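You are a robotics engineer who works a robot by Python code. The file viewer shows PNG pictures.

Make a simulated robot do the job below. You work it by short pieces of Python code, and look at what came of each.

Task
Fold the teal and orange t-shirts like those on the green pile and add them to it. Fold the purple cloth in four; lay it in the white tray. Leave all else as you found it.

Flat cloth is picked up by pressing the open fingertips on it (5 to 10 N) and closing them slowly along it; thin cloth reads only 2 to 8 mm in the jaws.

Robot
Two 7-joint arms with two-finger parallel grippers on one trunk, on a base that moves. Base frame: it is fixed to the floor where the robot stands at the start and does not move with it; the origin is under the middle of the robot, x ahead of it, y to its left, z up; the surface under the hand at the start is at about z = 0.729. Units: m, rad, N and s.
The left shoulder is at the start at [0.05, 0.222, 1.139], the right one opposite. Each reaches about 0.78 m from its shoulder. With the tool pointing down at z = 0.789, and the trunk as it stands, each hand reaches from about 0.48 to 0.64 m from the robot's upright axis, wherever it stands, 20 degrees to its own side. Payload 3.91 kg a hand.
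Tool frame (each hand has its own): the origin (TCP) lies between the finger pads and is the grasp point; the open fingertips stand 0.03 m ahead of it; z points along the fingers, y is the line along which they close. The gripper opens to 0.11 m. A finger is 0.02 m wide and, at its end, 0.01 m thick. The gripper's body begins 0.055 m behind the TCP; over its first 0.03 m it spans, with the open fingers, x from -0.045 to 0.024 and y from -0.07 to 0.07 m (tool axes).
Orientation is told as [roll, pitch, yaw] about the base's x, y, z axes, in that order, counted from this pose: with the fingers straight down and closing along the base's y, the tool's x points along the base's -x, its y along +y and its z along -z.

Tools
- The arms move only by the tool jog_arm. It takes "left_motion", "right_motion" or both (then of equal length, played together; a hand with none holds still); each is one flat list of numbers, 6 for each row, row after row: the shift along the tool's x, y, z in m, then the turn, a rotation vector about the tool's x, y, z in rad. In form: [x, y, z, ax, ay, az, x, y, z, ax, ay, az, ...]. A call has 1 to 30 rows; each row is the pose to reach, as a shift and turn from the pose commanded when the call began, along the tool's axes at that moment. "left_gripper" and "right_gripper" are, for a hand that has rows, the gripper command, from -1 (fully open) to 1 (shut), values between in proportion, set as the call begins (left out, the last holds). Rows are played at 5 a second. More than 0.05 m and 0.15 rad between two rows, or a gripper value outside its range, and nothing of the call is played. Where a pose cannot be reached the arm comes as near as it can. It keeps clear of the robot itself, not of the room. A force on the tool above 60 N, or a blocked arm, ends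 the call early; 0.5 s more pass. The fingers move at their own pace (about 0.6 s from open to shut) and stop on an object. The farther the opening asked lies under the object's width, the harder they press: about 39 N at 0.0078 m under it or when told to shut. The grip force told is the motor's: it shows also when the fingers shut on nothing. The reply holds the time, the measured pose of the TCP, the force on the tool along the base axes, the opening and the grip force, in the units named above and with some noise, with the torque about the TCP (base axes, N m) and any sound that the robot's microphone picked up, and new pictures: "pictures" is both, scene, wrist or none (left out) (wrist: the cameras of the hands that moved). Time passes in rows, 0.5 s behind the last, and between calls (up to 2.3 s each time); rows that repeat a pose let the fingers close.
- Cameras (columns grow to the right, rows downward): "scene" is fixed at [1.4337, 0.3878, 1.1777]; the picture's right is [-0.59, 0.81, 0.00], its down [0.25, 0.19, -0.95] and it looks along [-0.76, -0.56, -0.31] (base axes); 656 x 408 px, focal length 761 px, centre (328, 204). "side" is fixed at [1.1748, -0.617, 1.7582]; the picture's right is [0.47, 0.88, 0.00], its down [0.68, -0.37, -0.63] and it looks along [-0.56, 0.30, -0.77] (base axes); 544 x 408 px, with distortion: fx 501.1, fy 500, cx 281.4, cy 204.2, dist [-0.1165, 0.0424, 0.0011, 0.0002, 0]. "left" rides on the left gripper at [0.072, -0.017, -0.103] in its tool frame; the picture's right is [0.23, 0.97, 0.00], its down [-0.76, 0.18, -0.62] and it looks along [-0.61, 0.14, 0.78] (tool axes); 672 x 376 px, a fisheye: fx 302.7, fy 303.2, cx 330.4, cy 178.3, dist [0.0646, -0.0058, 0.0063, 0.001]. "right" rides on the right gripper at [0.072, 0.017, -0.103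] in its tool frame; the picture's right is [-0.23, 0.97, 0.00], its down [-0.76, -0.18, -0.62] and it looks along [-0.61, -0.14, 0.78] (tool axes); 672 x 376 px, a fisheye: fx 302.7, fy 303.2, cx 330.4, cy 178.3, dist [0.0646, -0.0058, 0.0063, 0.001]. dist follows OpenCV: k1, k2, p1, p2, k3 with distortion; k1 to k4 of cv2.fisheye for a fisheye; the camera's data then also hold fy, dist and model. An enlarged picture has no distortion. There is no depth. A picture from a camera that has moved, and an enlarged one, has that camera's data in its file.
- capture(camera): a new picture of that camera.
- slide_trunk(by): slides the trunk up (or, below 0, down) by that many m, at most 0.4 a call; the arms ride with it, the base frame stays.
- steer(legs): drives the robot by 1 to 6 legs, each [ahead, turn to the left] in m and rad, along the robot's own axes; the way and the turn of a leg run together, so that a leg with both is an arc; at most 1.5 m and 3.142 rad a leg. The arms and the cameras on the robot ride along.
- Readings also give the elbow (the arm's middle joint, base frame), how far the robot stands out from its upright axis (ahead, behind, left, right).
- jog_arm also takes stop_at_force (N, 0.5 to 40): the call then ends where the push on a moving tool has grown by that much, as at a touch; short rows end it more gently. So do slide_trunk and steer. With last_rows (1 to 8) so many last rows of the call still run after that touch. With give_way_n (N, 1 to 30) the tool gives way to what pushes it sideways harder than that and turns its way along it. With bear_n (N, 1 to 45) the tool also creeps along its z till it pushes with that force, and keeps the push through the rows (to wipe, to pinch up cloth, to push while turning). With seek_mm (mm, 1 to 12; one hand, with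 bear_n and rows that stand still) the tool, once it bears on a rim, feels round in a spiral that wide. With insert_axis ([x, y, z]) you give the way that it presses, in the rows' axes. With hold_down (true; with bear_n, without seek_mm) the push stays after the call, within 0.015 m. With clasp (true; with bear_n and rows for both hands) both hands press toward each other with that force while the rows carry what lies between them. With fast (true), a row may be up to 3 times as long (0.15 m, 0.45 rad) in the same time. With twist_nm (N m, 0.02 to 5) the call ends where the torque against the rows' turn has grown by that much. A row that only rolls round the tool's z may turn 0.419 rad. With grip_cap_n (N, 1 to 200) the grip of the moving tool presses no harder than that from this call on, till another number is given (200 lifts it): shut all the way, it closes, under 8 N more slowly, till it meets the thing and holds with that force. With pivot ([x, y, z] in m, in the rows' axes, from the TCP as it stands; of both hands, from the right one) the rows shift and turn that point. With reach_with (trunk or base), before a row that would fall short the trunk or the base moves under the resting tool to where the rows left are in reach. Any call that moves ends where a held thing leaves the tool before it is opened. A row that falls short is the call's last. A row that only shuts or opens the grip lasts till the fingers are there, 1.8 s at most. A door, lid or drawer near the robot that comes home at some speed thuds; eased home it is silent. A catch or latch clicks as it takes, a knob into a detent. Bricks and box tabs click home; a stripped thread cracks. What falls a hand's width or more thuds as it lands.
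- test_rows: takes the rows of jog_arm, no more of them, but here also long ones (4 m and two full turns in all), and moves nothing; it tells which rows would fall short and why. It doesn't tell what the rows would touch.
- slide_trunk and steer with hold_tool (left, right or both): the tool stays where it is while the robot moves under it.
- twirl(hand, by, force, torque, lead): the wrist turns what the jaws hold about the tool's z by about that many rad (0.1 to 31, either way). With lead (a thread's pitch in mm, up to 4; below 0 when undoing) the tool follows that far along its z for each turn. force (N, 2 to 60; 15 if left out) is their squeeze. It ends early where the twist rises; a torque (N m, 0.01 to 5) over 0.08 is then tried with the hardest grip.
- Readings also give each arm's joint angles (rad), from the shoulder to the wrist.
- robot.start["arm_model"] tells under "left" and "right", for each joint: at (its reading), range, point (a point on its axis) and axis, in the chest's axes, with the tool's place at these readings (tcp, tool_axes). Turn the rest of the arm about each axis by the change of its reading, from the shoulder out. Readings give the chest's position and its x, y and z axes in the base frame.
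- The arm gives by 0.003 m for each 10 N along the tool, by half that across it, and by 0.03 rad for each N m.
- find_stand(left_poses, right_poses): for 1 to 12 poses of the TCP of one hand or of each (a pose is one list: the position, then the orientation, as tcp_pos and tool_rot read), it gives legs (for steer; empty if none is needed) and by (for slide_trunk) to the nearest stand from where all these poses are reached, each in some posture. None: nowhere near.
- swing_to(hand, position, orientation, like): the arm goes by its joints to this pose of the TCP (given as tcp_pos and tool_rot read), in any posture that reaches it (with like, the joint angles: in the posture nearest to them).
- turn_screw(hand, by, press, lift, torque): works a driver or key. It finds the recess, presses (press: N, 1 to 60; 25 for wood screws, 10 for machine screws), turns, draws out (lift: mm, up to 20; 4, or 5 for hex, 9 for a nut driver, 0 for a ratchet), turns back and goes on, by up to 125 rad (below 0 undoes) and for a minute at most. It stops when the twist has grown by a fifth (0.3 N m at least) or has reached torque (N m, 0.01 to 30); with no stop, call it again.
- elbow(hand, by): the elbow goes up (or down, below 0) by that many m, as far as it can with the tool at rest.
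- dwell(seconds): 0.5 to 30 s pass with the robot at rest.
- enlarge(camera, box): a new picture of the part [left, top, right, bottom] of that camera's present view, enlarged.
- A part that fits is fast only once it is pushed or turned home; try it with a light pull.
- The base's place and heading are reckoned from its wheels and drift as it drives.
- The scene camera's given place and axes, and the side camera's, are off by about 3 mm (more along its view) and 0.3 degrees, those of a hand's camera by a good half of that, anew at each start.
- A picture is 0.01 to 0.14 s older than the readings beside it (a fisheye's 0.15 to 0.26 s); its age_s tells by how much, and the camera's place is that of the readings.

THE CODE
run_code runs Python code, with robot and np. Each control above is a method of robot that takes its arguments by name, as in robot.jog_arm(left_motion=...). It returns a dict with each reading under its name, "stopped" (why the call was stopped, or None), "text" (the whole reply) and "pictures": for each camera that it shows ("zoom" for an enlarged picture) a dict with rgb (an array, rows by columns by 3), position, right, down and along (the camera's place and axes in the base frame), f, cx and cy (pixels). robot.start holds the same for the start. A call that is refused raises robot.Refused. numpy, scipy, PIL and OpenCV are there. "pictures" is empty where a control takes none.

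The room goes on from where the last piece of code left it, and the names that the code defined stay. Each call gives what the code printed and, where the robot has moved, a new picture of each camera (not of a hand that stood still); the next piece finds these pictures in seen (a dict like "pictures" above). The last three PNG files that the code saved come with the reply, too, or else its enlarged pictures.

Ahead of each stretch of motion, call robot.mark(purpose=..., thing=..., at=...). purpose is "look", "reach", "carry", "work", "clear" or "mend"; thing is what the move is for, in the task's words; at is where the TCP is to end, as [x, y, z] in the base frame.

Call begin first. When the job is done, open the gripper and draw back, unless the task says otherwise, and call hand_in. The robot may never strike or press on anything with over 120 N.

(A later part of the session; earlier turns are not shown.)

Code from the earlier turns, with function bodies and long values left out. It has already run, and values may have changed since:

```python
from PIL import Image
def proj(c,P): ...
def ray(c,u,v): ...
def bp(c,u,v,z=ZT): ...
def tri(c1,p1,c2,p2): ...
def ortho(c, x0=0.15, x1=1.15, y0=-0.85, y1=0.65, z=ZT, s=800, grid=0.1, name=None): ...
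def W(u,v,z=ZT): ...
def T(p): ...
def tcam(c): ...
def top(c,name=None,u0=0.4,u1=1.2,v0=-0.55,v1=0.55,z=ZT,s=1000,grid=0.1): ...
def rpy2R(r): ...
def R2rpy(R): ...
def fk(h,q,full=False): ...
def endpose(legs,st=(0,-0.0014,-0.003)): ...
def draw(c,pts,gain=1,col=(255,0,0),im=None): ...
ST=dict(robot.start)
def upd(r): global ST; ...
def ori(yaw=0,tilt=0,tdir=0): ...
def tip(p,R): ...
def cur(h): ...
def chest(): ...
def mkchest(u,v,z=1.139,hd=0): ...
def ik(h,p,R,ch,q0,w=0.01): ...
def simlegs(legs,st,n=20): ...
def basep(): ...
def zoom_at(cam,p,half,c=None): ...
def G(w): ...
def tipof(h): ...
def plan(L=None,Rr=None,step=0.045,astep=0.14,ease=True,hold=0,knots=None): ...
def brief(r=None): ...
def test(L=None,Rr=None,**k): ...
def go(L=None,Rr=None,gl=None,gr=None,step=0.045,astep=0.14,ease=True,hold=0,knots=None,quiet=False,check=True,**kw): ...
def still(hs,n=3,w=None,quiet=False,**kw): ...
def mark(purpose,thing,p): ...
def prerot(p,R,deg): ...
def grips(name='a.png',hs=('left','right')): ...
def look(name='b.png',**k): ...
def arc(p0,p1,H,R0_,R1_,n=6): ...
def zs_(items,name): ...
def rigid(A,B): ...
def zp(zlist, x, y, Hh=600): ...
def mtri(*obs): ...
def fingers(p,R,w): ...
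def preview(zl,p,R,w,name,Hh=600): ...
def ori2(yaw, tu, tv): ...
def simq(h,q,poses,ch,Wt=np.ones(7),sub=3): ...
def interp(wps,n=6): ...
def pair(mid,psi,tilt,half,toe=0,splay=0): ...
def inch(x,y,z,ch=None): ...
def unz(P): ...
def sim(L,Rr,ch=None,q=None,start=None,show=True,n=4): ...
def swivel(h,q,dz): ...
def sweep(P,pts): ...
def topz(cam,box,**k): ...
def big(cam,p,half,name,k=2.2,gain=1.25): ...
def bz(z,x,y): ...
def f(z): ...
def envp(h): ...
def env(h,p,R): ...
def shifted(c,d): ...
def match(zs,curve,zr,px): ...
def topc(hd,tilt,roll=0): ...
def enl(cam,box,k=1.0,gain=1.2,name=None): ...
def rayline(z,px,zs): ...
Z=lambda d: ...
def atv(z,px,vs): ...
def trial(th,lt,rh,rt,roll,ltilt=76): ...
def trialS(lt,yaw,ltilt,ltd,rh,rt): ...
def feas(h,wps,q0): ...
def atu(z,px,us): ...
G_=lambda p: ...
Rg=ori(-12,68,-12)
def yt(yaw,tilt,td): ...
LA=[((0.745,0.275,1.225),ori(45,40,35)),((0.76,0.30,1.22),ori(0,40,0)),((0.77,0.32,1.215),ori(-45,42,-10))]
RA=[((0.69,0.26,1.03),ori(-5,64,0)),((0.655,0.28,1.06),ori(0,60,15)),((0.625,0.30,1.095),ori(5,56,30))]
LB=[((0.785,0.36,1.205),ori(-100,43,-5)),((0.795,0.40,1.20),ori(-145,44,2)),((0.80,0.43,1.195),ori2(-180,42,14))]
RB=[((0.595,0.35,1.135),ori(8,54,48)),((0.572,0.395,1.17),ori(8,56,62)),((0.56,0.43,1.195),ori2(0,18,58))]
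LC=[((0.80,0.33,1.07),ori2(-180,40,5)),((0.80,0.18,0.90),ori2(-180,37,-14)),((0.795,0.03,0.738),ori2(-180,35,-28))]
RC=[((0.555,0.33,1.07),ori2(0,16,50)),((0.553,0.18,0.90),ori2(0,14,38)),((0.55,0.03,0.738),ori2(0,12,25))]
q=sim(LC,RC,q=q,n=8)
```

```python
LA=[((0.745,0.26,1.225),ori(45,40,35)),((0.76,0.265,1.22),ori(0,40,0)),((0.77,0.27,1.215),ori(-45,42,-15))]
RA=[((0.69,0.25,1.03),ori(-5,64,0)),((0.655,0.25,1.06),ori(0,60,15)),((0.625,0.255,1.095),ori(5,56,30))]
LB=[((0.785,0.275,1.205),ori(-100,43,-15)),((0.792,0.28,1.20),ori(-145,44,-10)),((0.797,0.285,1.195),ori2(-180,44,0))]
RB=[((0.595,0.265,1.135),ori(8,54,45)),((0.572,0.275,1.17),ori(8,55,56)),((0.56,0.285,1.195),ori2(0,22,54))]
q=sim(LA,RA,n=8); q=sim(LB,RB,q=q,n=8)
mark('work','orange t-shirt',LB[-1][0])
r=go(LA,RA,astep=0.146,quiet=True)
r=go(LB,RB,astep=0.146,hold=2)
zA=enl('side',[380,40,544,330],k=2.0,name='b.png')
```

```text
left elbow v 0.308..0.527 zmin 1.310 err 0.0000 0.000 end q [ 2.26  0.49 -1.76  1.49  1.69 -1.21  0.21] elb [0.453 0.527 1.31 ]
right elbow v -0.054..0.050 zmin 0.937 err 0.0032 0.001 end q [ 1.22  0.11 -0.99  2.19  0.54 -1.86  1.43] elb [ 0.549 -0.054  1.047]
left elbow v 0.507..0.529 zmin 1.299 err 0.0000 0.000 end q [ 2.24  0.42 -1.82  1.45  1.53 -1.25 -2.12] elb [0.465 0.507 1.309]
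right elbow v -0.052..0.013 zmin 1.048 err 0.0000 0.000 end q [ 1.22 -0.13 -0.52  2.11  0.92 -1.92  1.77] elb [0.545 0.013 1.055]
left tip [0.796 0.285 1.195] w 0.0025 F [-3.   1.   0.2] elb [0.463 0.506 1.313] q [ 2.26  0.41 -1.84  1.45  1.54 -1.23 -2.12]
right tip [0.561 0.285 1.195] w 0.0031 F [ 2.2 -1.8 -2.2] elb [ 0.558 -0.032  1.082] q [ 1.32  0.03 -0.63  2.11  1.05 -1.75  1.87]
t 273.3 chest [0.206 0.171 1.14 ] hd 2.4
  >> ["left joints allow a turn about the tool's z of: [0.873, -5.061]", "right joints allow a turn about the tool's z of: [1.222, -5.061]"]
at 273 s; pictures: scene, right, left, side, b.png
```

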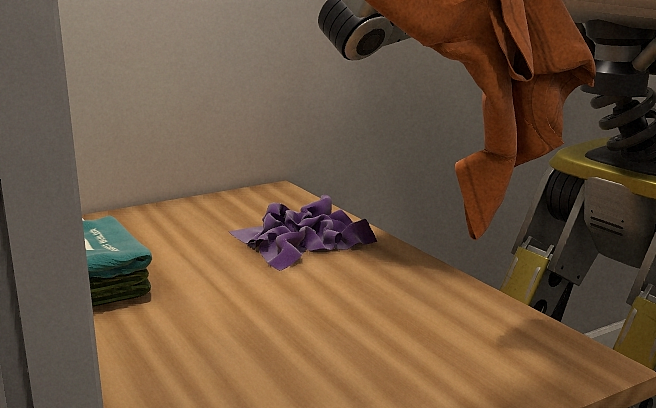

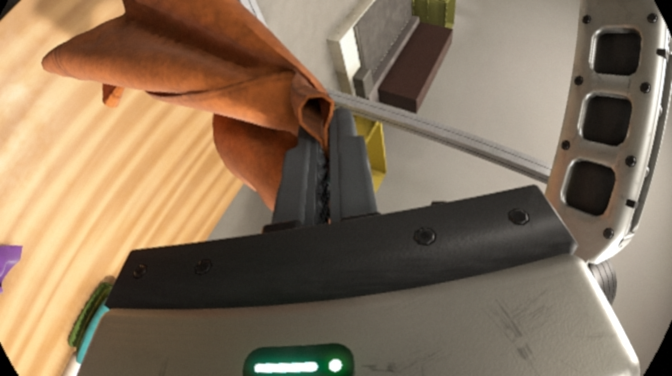

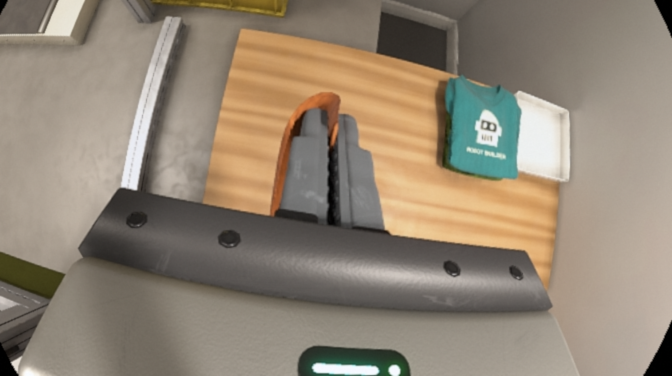

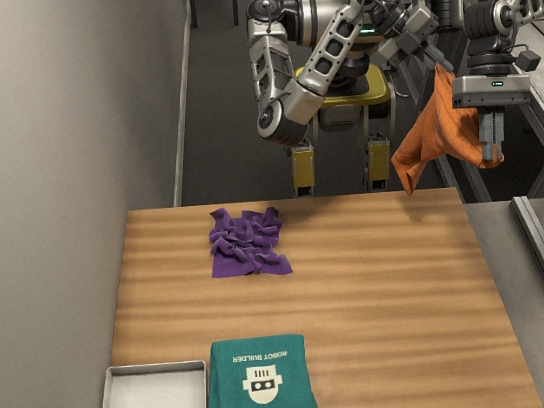

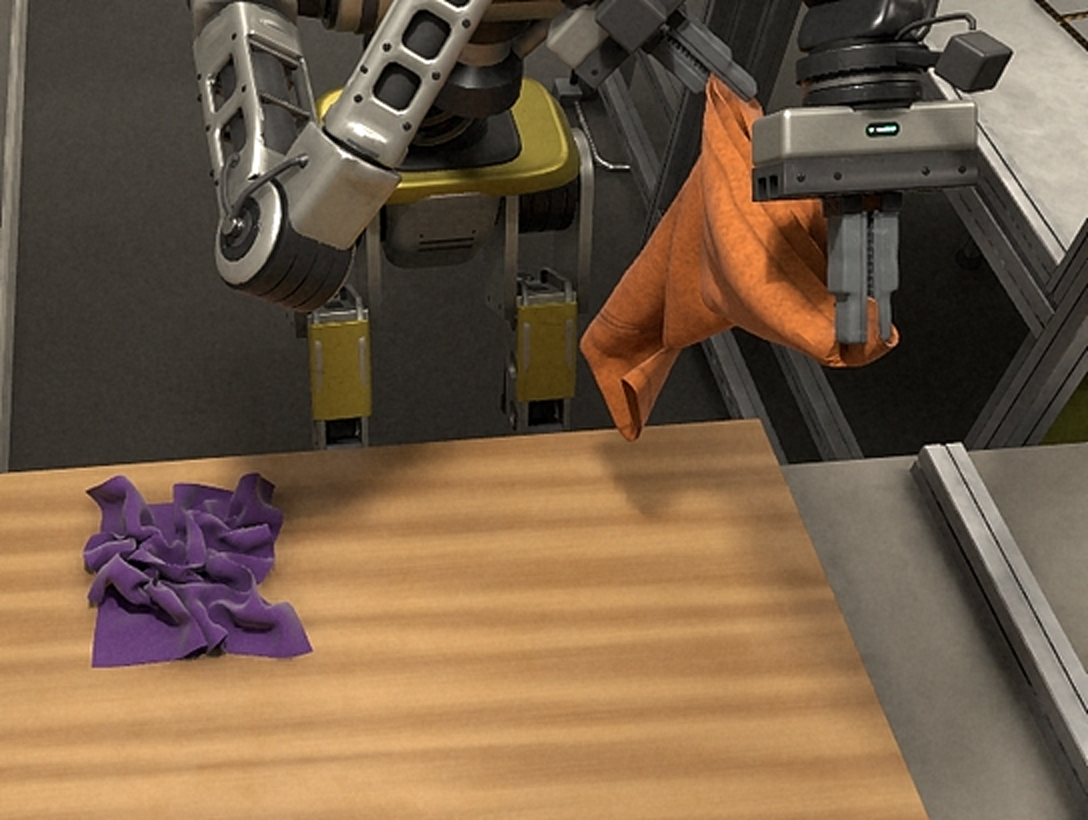

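```python
zA=enl('side',[420,50,520,200],k=2.0,gain=1.2,name='b.png')
zS=enl('scene',[350,0,620,250],k=1.8,gain=1.7,name='a.png')
z1=enl('right',[30,0,370,220],k=1.0,gain=1.3); z2=enl('left',[250,70,400,230],k=1.0,gain=1.1)
Image.fromarray(np.hstack([z1['im'],z2['im']])).save('c.png')
```

```text
at 275 s; pictures: b.png, a.png, c.png
```

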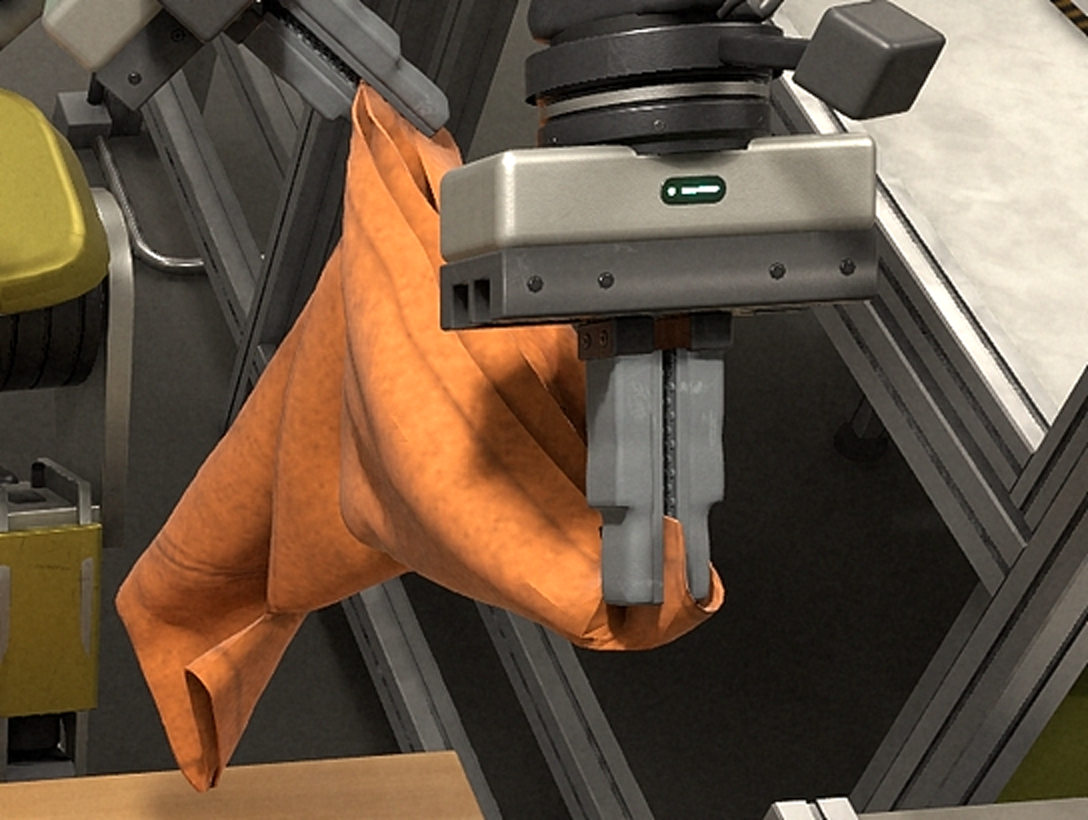

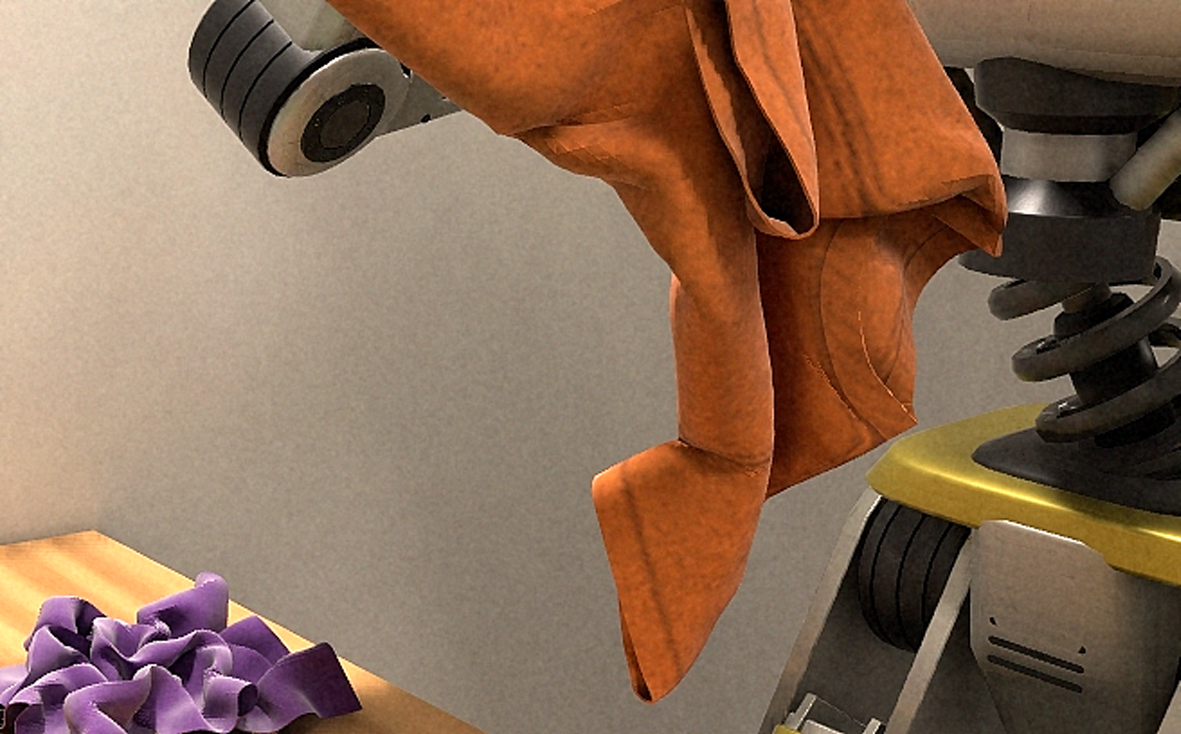

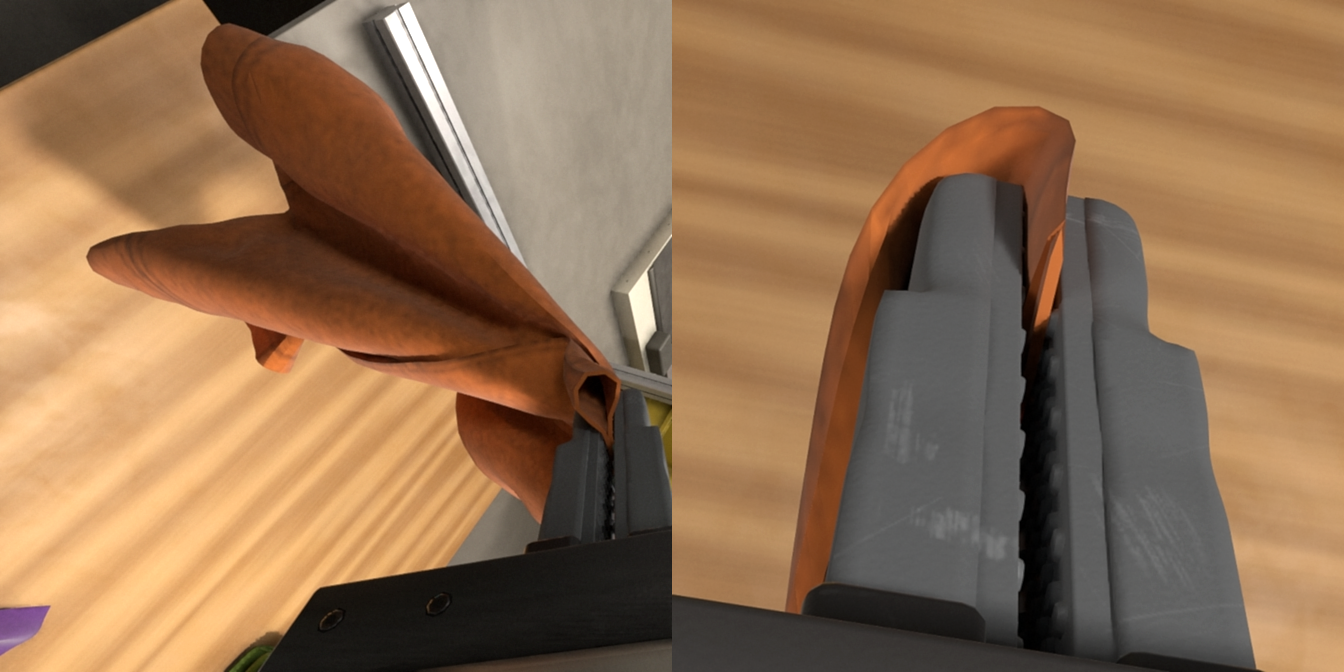

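```python
L1=[((0.79,0.275,1.135),ori2(-180,50,0)),((0.755,0.265,1.085),ori2(-180,58,0))]
R1=[((0.57,0.275,1.24),ori2(0,15,58)),((0.61,0.265,1.285),ori2(0,8,62))]
q=sim(L1,R1,n=8)
for a,b in zip(L1,R1): print(round(np.linalg.norm(np.array(a[0])-b[0]),3))
# clearances: left hand envelope against right hand envelope
EL=env('left',*L1[-1]); ER=env('right',*R1[-1]); print(np.min(np.linalg.norm(EL[:,None]-ER[None],axis=2)), 'left wrist',np.array(L1[-1][0])-0.24*L1[-1][1][:,2])
test(L1,R1)
```

```text
left elbow v 0.509..0.525 zmin 1.286 err 0.0000 0.000 end q [ 2.17  0.47 -2.02  1.99  0.92 -1.16 -1.43] elb [0.473 0.524 1.286]
right elbow v -0.032..-0.031 zmin 1.083 err 0.0000 0.000 end q [ 1.44  0.01 -0.36  1.7   1.35 -1.7   1.56] elb [ 0.563 -0.031  1.118]
0.244
0.247
0.08741131332761261 left wrist [0.551 0.265 1.212]
{'left': 4, 'right': 4} left hand would fall short: row 3 (row 3: the arm would meet the other arm; short by 0.034 m and 0.07 rad; the last pose is in reach with the trunk moved by 0.1 m; with reach_with the robot looks for a place from which the rows are in reach)
right hand would fall short: row 3 (row 3: the arm would meet the other arm; short by 0.031 m and 0.07 rad; another posture of the arm reaches the last pose; with reach_with the robot looks for a place from which the rows are in reach)
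at 275 s; pictures: scene, side
```

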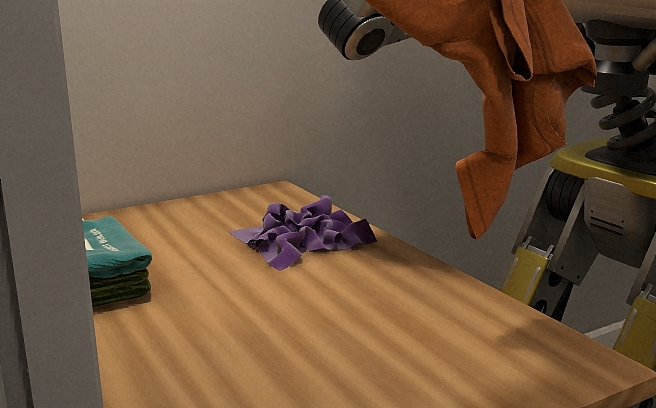

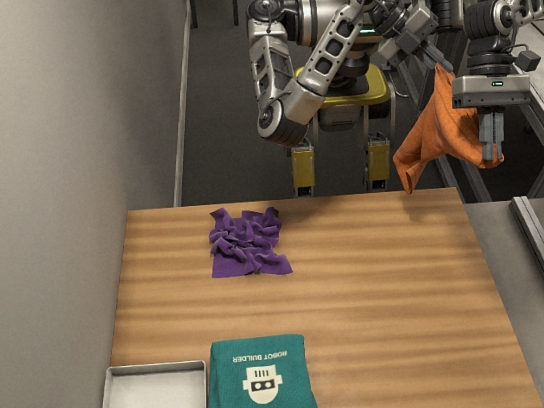

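```python
L1=[((0.79,0.262,1.16),ori(-174,50,-42)),((0.765,0.24,1.11),ori(-158,70,-78))]
R1=[((0.565,0.262,1.24),ori2(0,15,58)),((0.59,0.24,1.28),ori2(0,8,62))]
q=sim(L1,R1,n=8)
for a,b in zip(L1,R1): print(round(np.linalg.norm(np.array(a[0])-b[0]),3))
mark('mend','orange t-shirt',L1[-1][0])
r=go(L1,R1,astep=0.146,hold=3)
zA=enl('side',[360,20,544,300],k=2.0,name='b.png')
```

```text
left elbow v 0.516..0.587 zmin 1.136 err 0.0000 0.000 end q [ 1.54  0.72 -1.37  1.37  2.47 -0.91 -2.43] elb [0.476 0.586 1.136]
right elbow v -0.044..-0.033 zmin 1.083 err 0.0000 0.000 end q [ 1.4   0.05 -0.32  1.81  1.4  -1.75  1.63] elb [ 0.562 -0.044  1.109]
0.239
0.244
left tip [0.765 0.239 1.113] w 0.0025 F [-4.3  1.3  5.5] elb [0.477 0.584 1.134] q [ 1.54  0.71 -1.35  1.36  2.47 -0.92 -2.43]
right tip [0.59  0.24  1.278] w 0.0031 F [ 3.2 -1.6 -5.2] elb [ 0.563 -0.057  1.114] q [ 1.43  0.09 -0.37  1.8   1.44 -1.71  1.64]
t 277.7 chest [0.206 0.171 1.137] hd 2.4
  >> ["left joints allow a turn about the tool's z of: [0.698, -5.585]", "right joints allow a turn about the tool's z of: [1.396, -4.538]"]
at 278 s; pictures: scene, right, left, side, b.png
```

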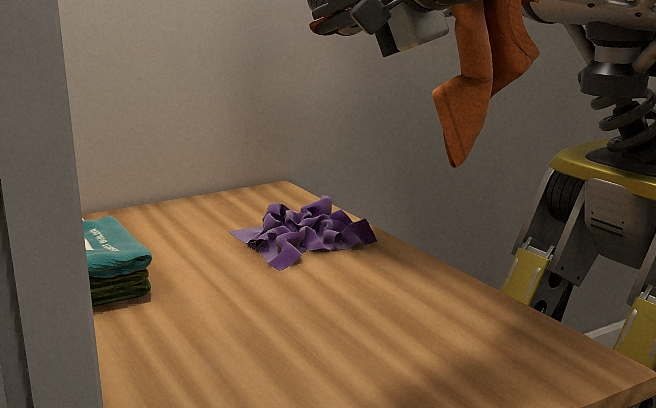

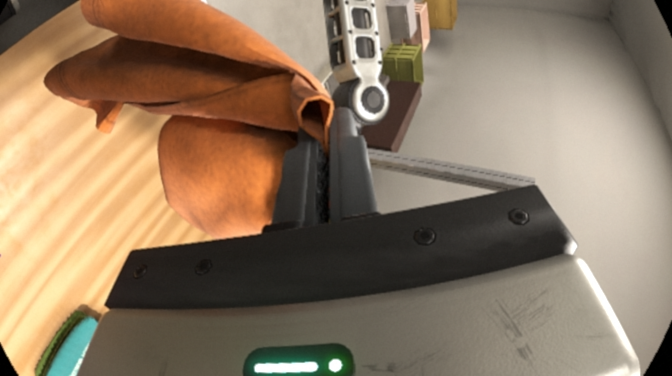

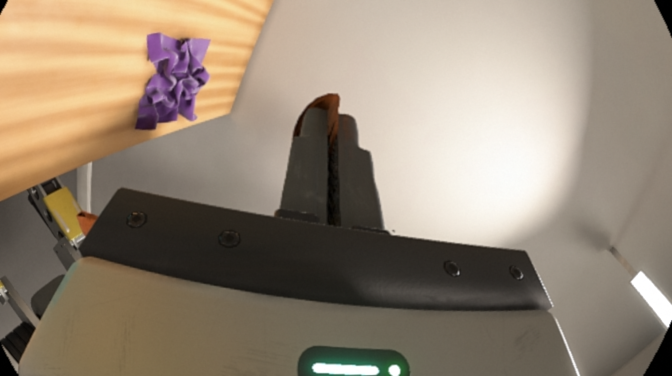

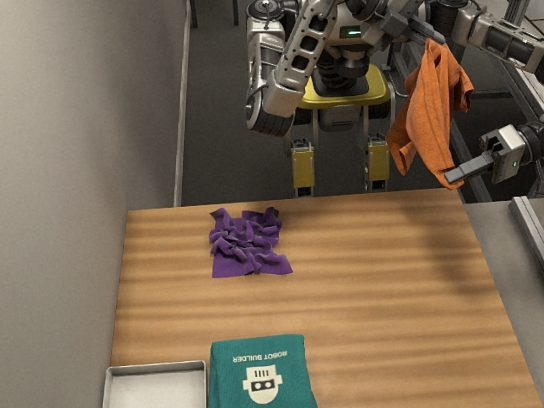

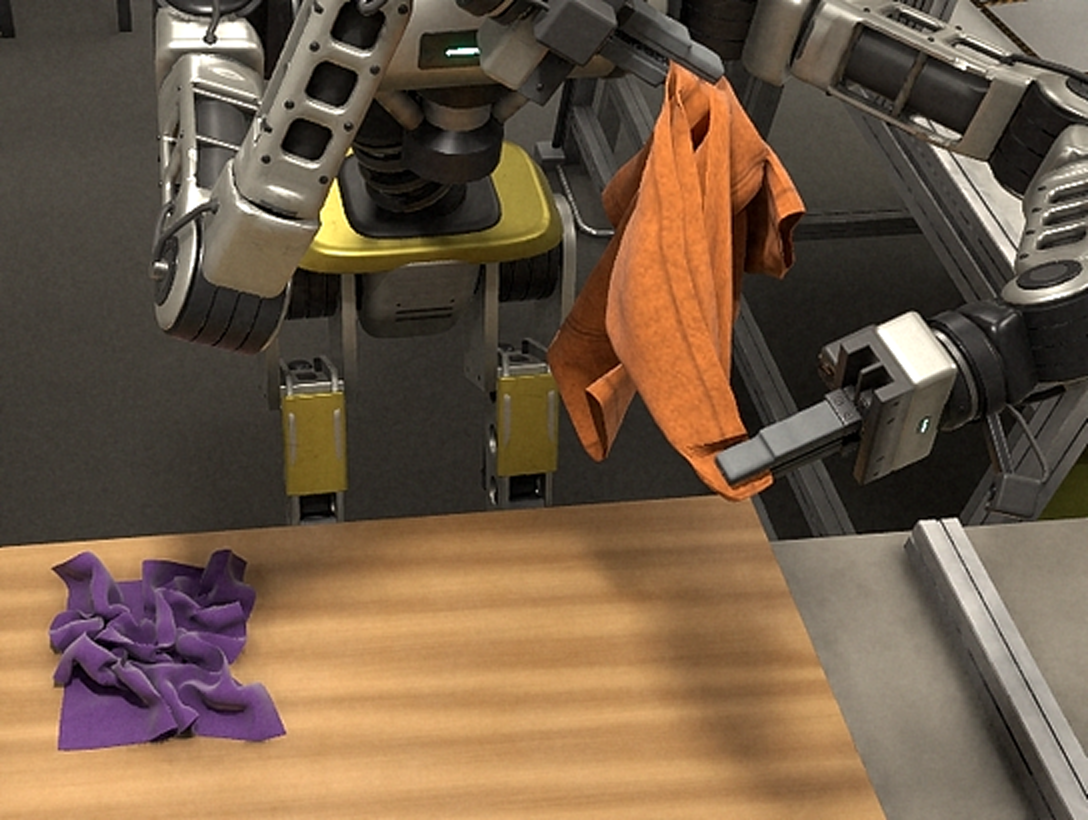

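```python
zA=enl('side',[405,20,470,95],k=2.0,gain=1.1,name='b.png')
zA1=enl('side',[385,60,490,200],k=2.0,gain=1.1,name='a.png')
z1=enl('right',[230,50,380,200],k=1.4,gain=1.4,name='c.png')
```

```text
at 279 s; pictures: b.png, a.png, c.png
```

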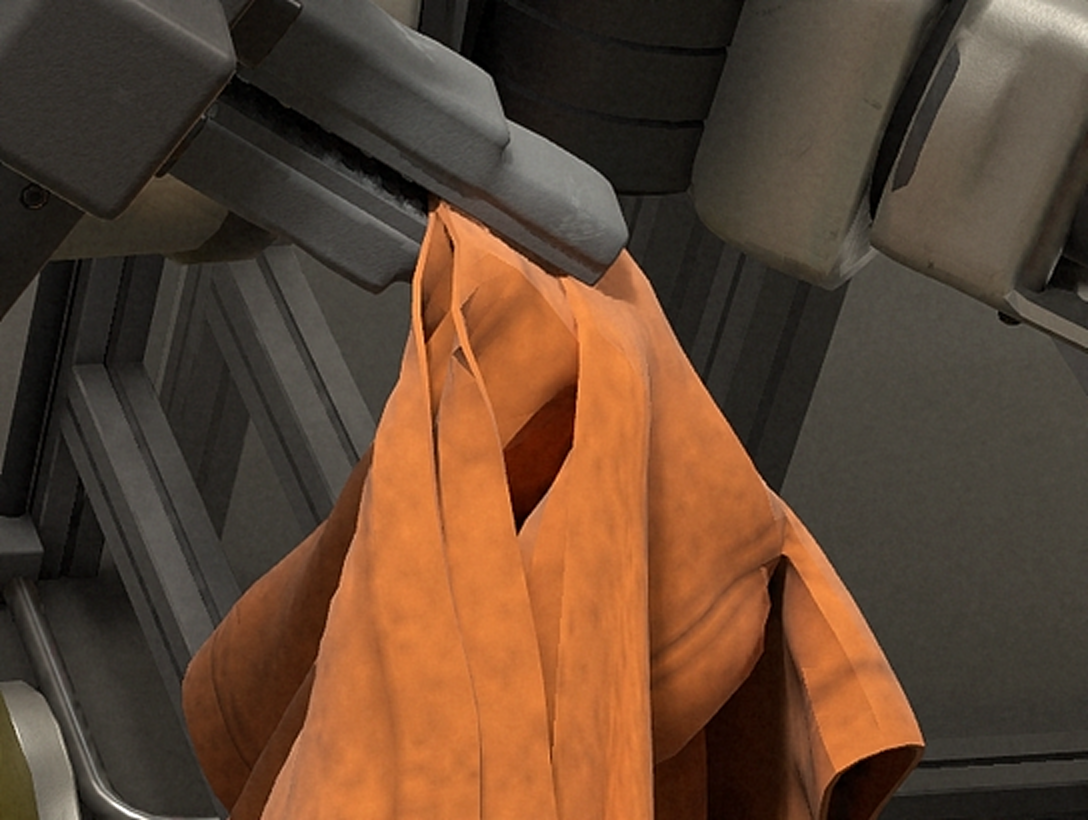

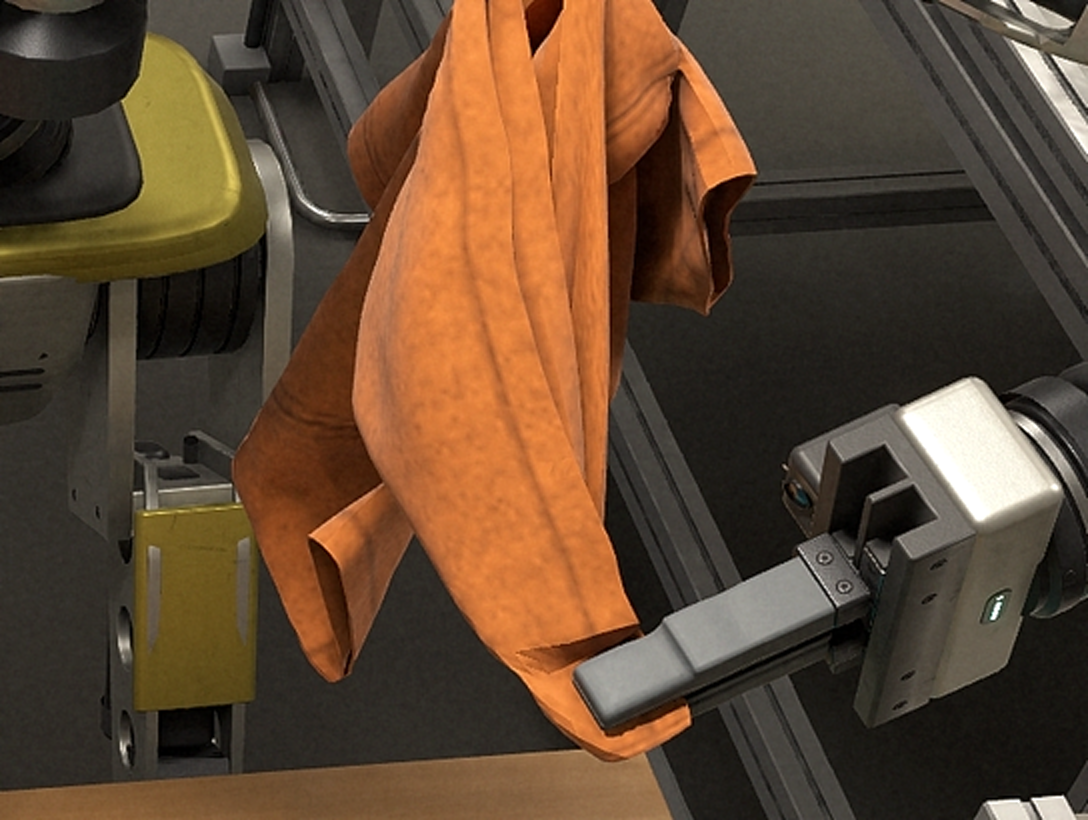

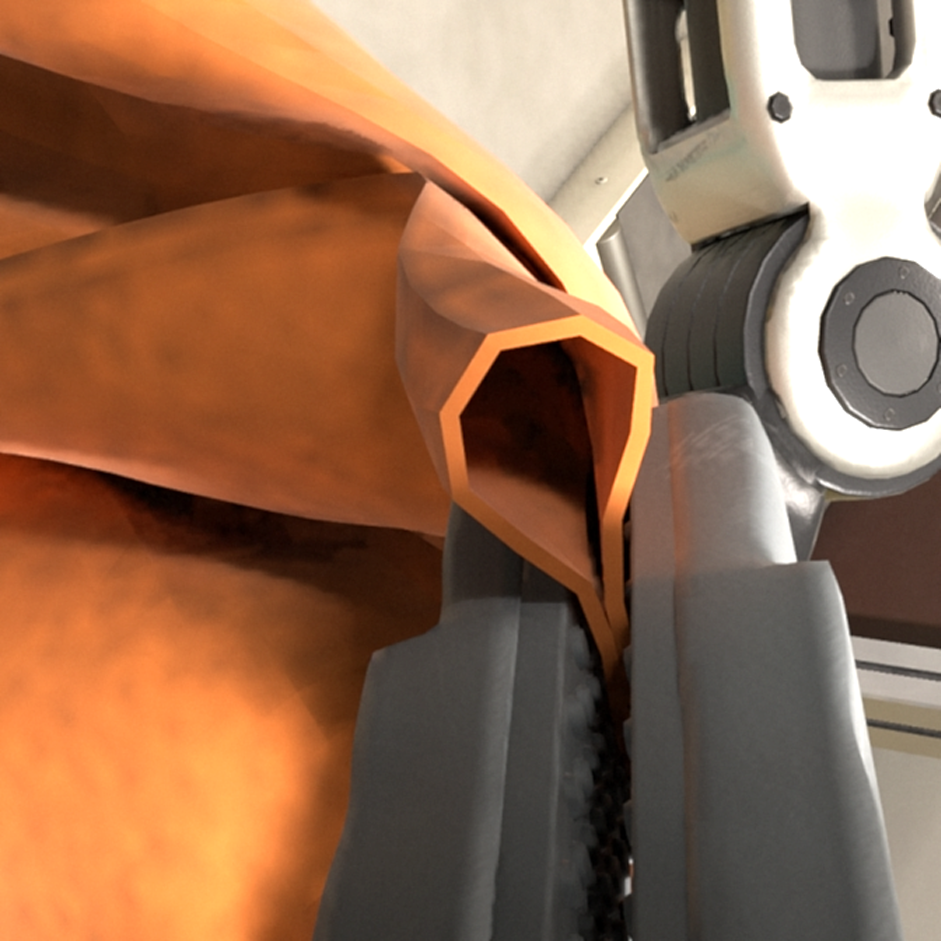

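```python
mark('mend','orange t-shirt',tipof('right'))
r=still(['right'],n=6,w=0,grip_cap_n=1)
print(ST['right_grasp_force'])
zA=enl('side',[405,20,470,95],k=1.6,gain=1.1,name='b.png')
```

```text
left tip [0.766 0.24  1.11 ] w 0.0025 F [-0.8  1.1  0.8] elb [0.477 0.585 1.134] q [ 1.54  0.71 -1.36  1.36  2.46 -0.92 -2.43]
right tip [0.589 0.24  1.28 ] w 0.0037 F [-0.1 -1.6 -0.7] elb [ 0.562 -0.056  1.113] q [ 1.43  0.09 -0.36  1.81  1.44 -1.7   1.64]
t 280.2 chest [0.206 0.171 1.137] hd 2.4
  >> ["right joints allow a turn about the tool's z of: [1.396, -4.538]"]
1.7
at 280 s; pictures: scene, side, b.png
```

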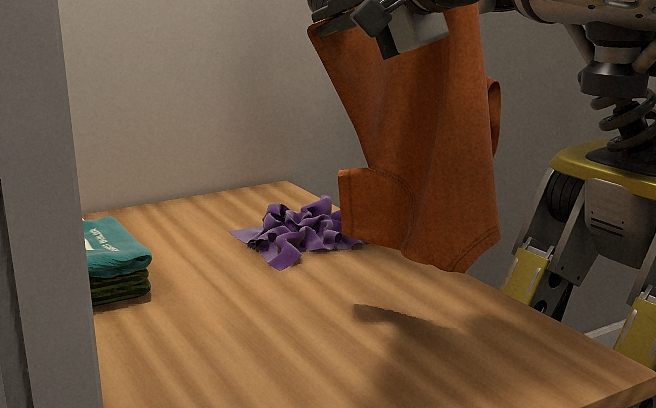

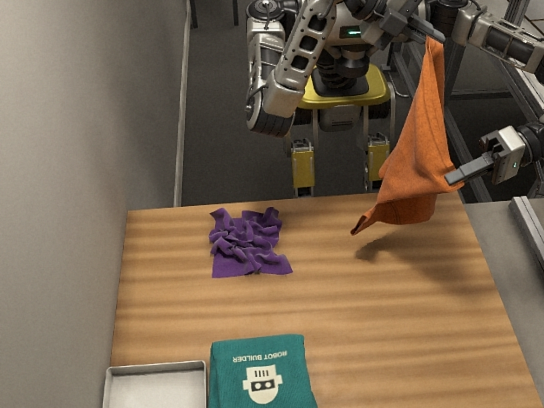

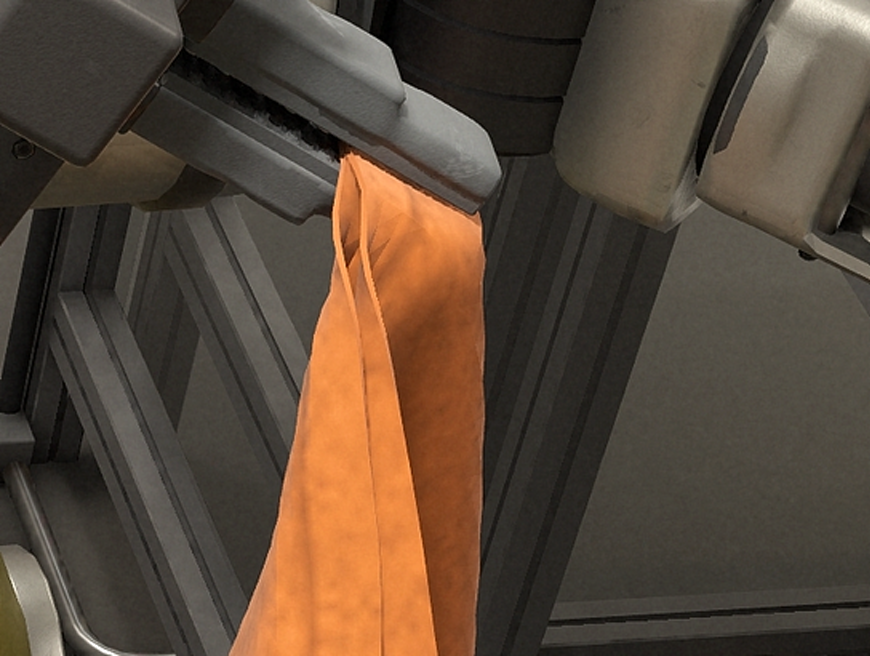

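```python
L1=[((0.795,0.255,1.15),ori(-172,54,-48)),((0.805,0.27,1.19),ori2(-180,44,-10))]
R1=[((0.565,0.255,1.235),ori2(0,14,58)),((0.555,0.27,1.19),ori2(0,20,52))]
q=sim(L1,R1,n=8)
mark('work','orange t-shirt',L1[-1][0])
r=go(L1,R1,gr=0,gl=0,astep=0.146,hold=3,grip_cap_n=30)
zA=enl('side',[360,20,544,300],k=2.0,name='b.png')
zS=enl('scene',[300,0,656,408],k=1.8,gain=1.6,name='a.png')
```

```text
left elbow v 0.514..0.586 zmin 1.146 err 0.0000 0.000 end q [ 2.22  0.44 -1.82  1.44  1.58 -1.13 -2.05] elb [0.467 0.514 1.3  ]
right elbow v -0.057..-0.051 zmin 1.090 err 0.0000 0.000 end q [ 1.36  0.09 -0.63  2.13  1.17 -1.74  1.88] elb [ 0.56  -0.051  1.09 ]
left tip [0.806 0.27  1.19 ] w 0.0025 F [ 0.2  0.5 -1.4] elb [0.469 0.515 1.298] q [ 2.2   0.44 -1.8   1.44  1.56 -1.14 -2.05]
right tip [0.556 0.27  1.19 ] w 0.0025 F [-0.6 -3.2 -0.5] elb [ 0.561 -0.066  1.1  ] q [ 1.39  0.14 -0.67  2.13  1.2  -1.68  1.9 ]
t 283.2 chest [0.206 0.171 1.139] hd 2.4
  >> ["left joints allow a turn about the tool's z of: [0.873, -5.061]", "right joints allow a turn about the tool's z of: [1.222, -4.887]"]
at 284 s; pictures: scene, right, left, side, b.png, a.png
```

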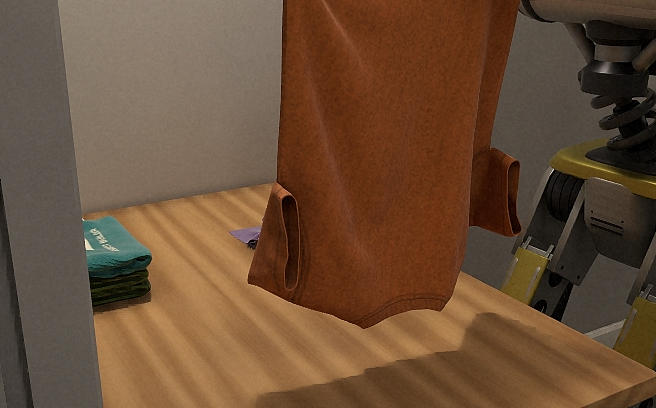

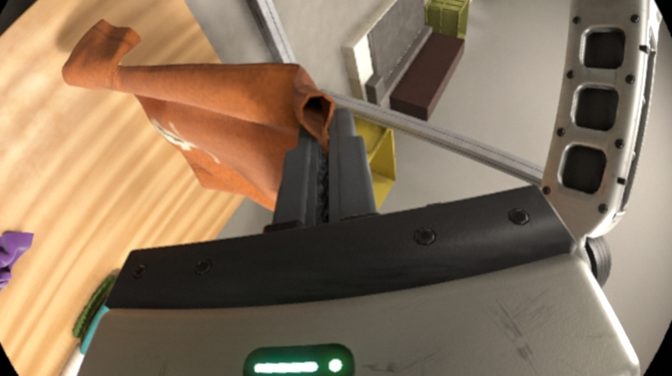

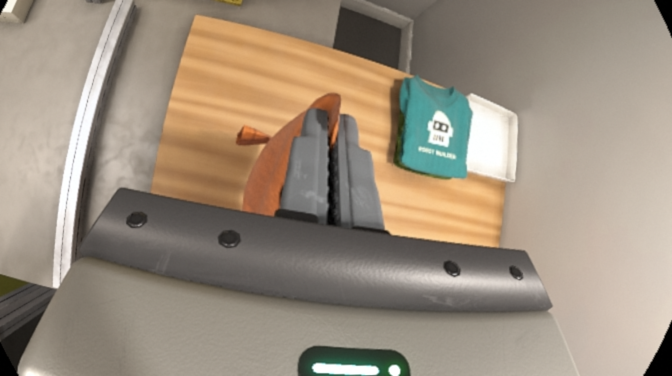

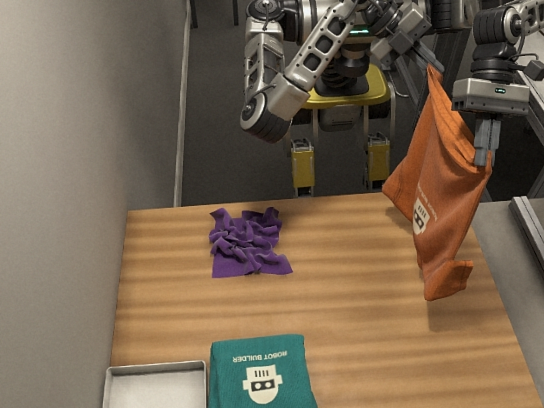

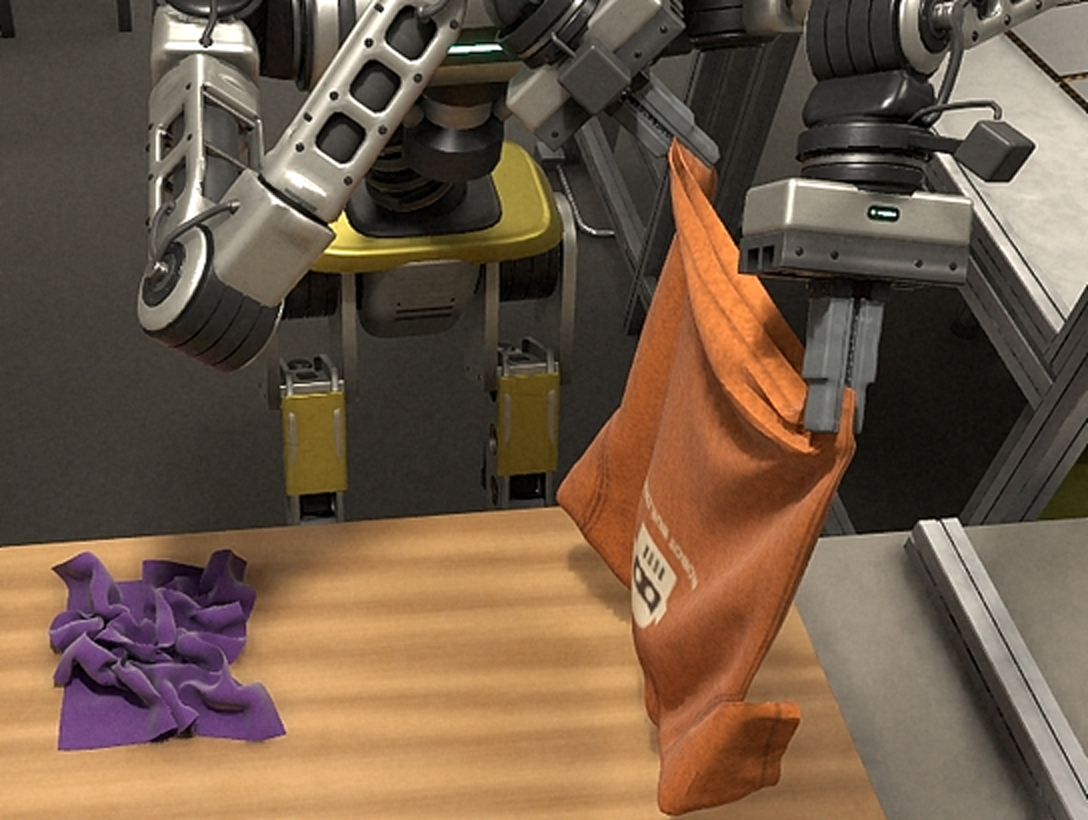

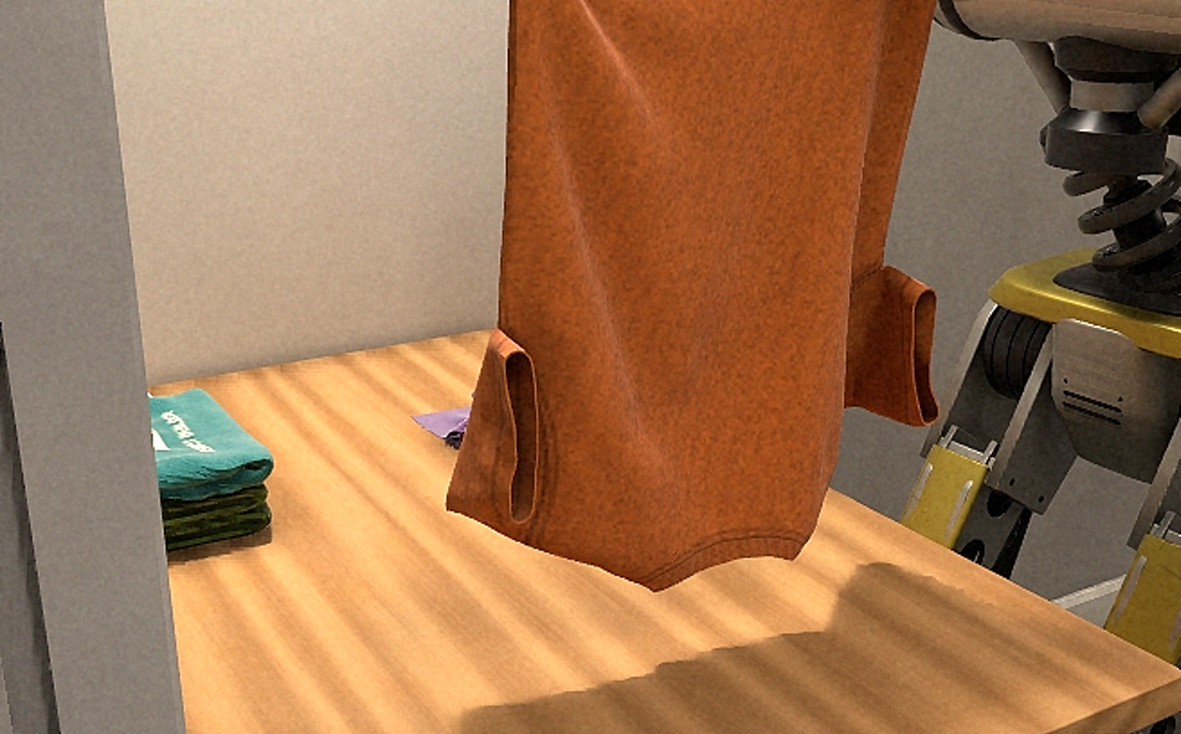

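```python
print('collar',mtri(bz(zS,655,588),bz(zA,655,720)),'near cuff',atv(zS,(930,420),[0.25,0.28]))
L1=[((0.812,0.35,1.195),ori2(-180,42,3)),((0.817,0.43,1.185),ori2(-180,40,14))]
R1=[((0.548,0.35,1.195),ori2(0,14,56)),((0.541,0.43,1.185),ori2(0,8,58))]
q=sim(L1,R1,n=8)
mark('carry','orange t-shirt',(0.80,0.03,0.74))
r=go(L1,R1,step=0.03,hold=2)
zA=enl('side',[400,40,544,330],k=2.0,name='b.png')
```

```text
collar (array([0.744, 0.271, 0.778]), [0.0011, 0.0011]) near cuff [[0.496, 0.25, 0.837], [0.526, 0.28, 0.852]]
left elbow v 0.517..0.555 zmin 1.295 err 0.0000 0.000 end q [ 2.25  0.59 -1.93  1.38  1.5  -1.3  -2.51] elb [0.445 0.555 1.295]
right elbow v -0.059..0.041 zmin 1.099 err 0.0000 0.000 end q [ 1.39 -0.21 -0.84  1.71  1.08 -1.39  1.8 ] elb [0.547 0.041 1.099]
left tip [0.817 0.43  1.184] w 0.0025 F [-0.4  0.8 -0.1] elb [0.446 0.555 1.294] q [ 2.24  0.6  -1.92  1.38  1.5  -1.31 -2.52]
right tip [0.541 0.43  1.184] w 0.0025 F [ 1.4 -2.  -1.1] elb [0.547 0.041 1.101] q [ 1.39 -0.22 -0.84  1.7   1.07 -1.4   1.8 ]
t 285.9 chest [0.206 0.171 1.14 ] hd 2.4
  >> ["left joints allow a turn about the tool's z of: [0.349, -5.585]", "right joints allow a turn about the tool's z of: [1.222, -4.887]"]
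at 286 s; pictures: scene, right, left, side, b.png
```

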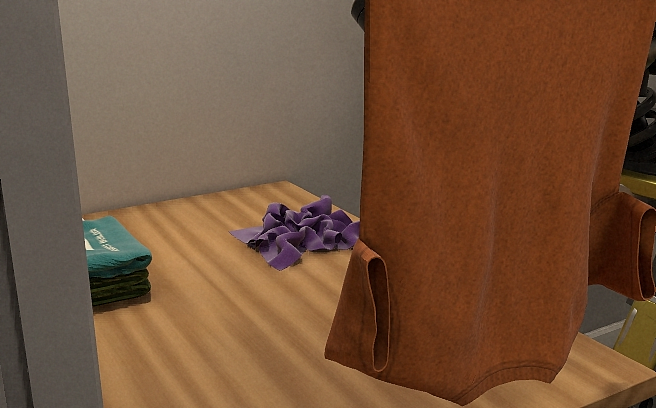

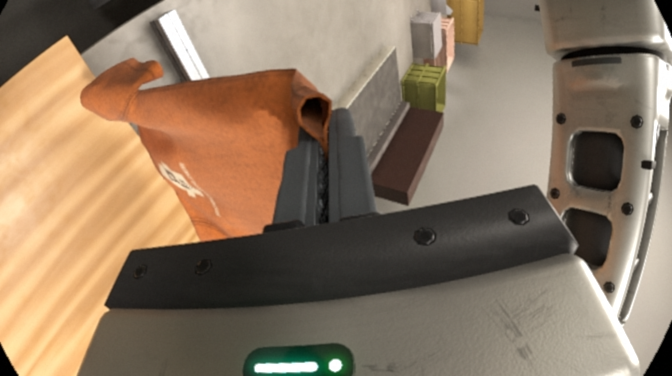

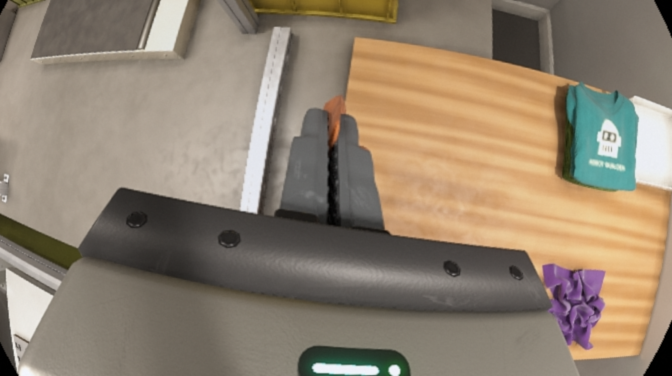

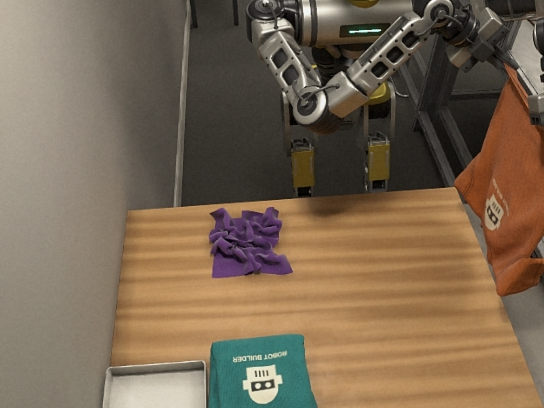

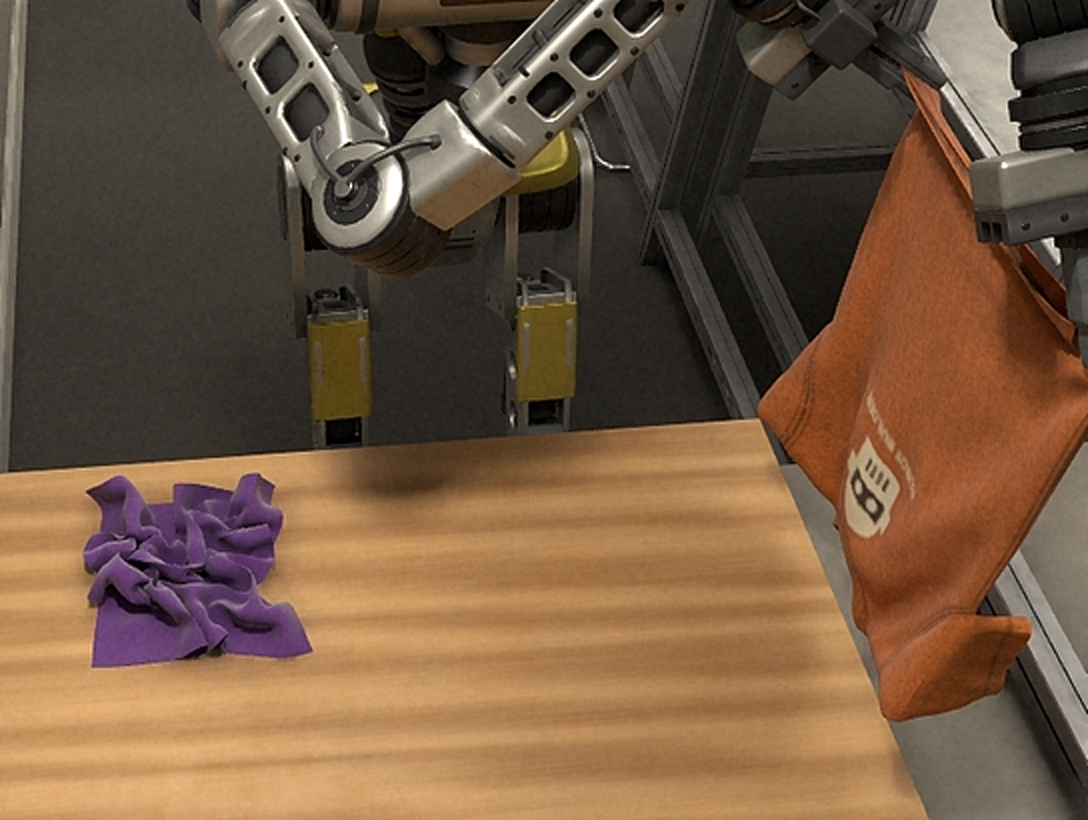

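```python
path=[(0.44,1.15),(0.40,1.113),(0.30,1.02),(0.17,0.885),(0.065,0.78),(0.025,0.75)]
us=[0.815,0.812,0.808,0.803,0.80,0.80]
RLs=[ori2(-180,40,14),ori2(-180,40,10),ori(-183,38,-5),ori(-192,40,-22),ori(-200,44,-32),ori(-203,45,-34)]
RRs=[ori2(0,6,58),ori2(0,6,56),ori2(0,8,50),ori2(0,8,40),ori2(0,6,30),ori2(0,5,26)]
LC=[((u,v,z),R) for u,(v,z),R in zip(us,path,RLs)]; RC=[((u-0.279,v,z),R) for u,(v,z),R in zip(us,path,RRs)]
q=sim(LC,RC,n=6); print(env('left',*LC[-1])[:,2].min(),env('right',*RC[-1])[:,2].min())
test(LC,RC,step=0.035)
```

```text
left elbow v 0.314..0.570 zmin 1.043 err 0.0001 0.000 end q [ 1.26 -0.26 -2.07  0.73  0.93 -0.43 -1.96] elb [0.517 0.314 1.043]
right elbow v -0.306..0.041 zmin 0.964 err 0.0001 0.000 end q [ 0.45  1.12 -1.07  2.18  1.08 -0.95  1.  ] elb [ 0.348 -0.306  1.014]
0.7694243272723259 0.7935407566263584
{'left': 19, 'right': 19} every row is in reach
at 288 s; pictures: scene, side
```

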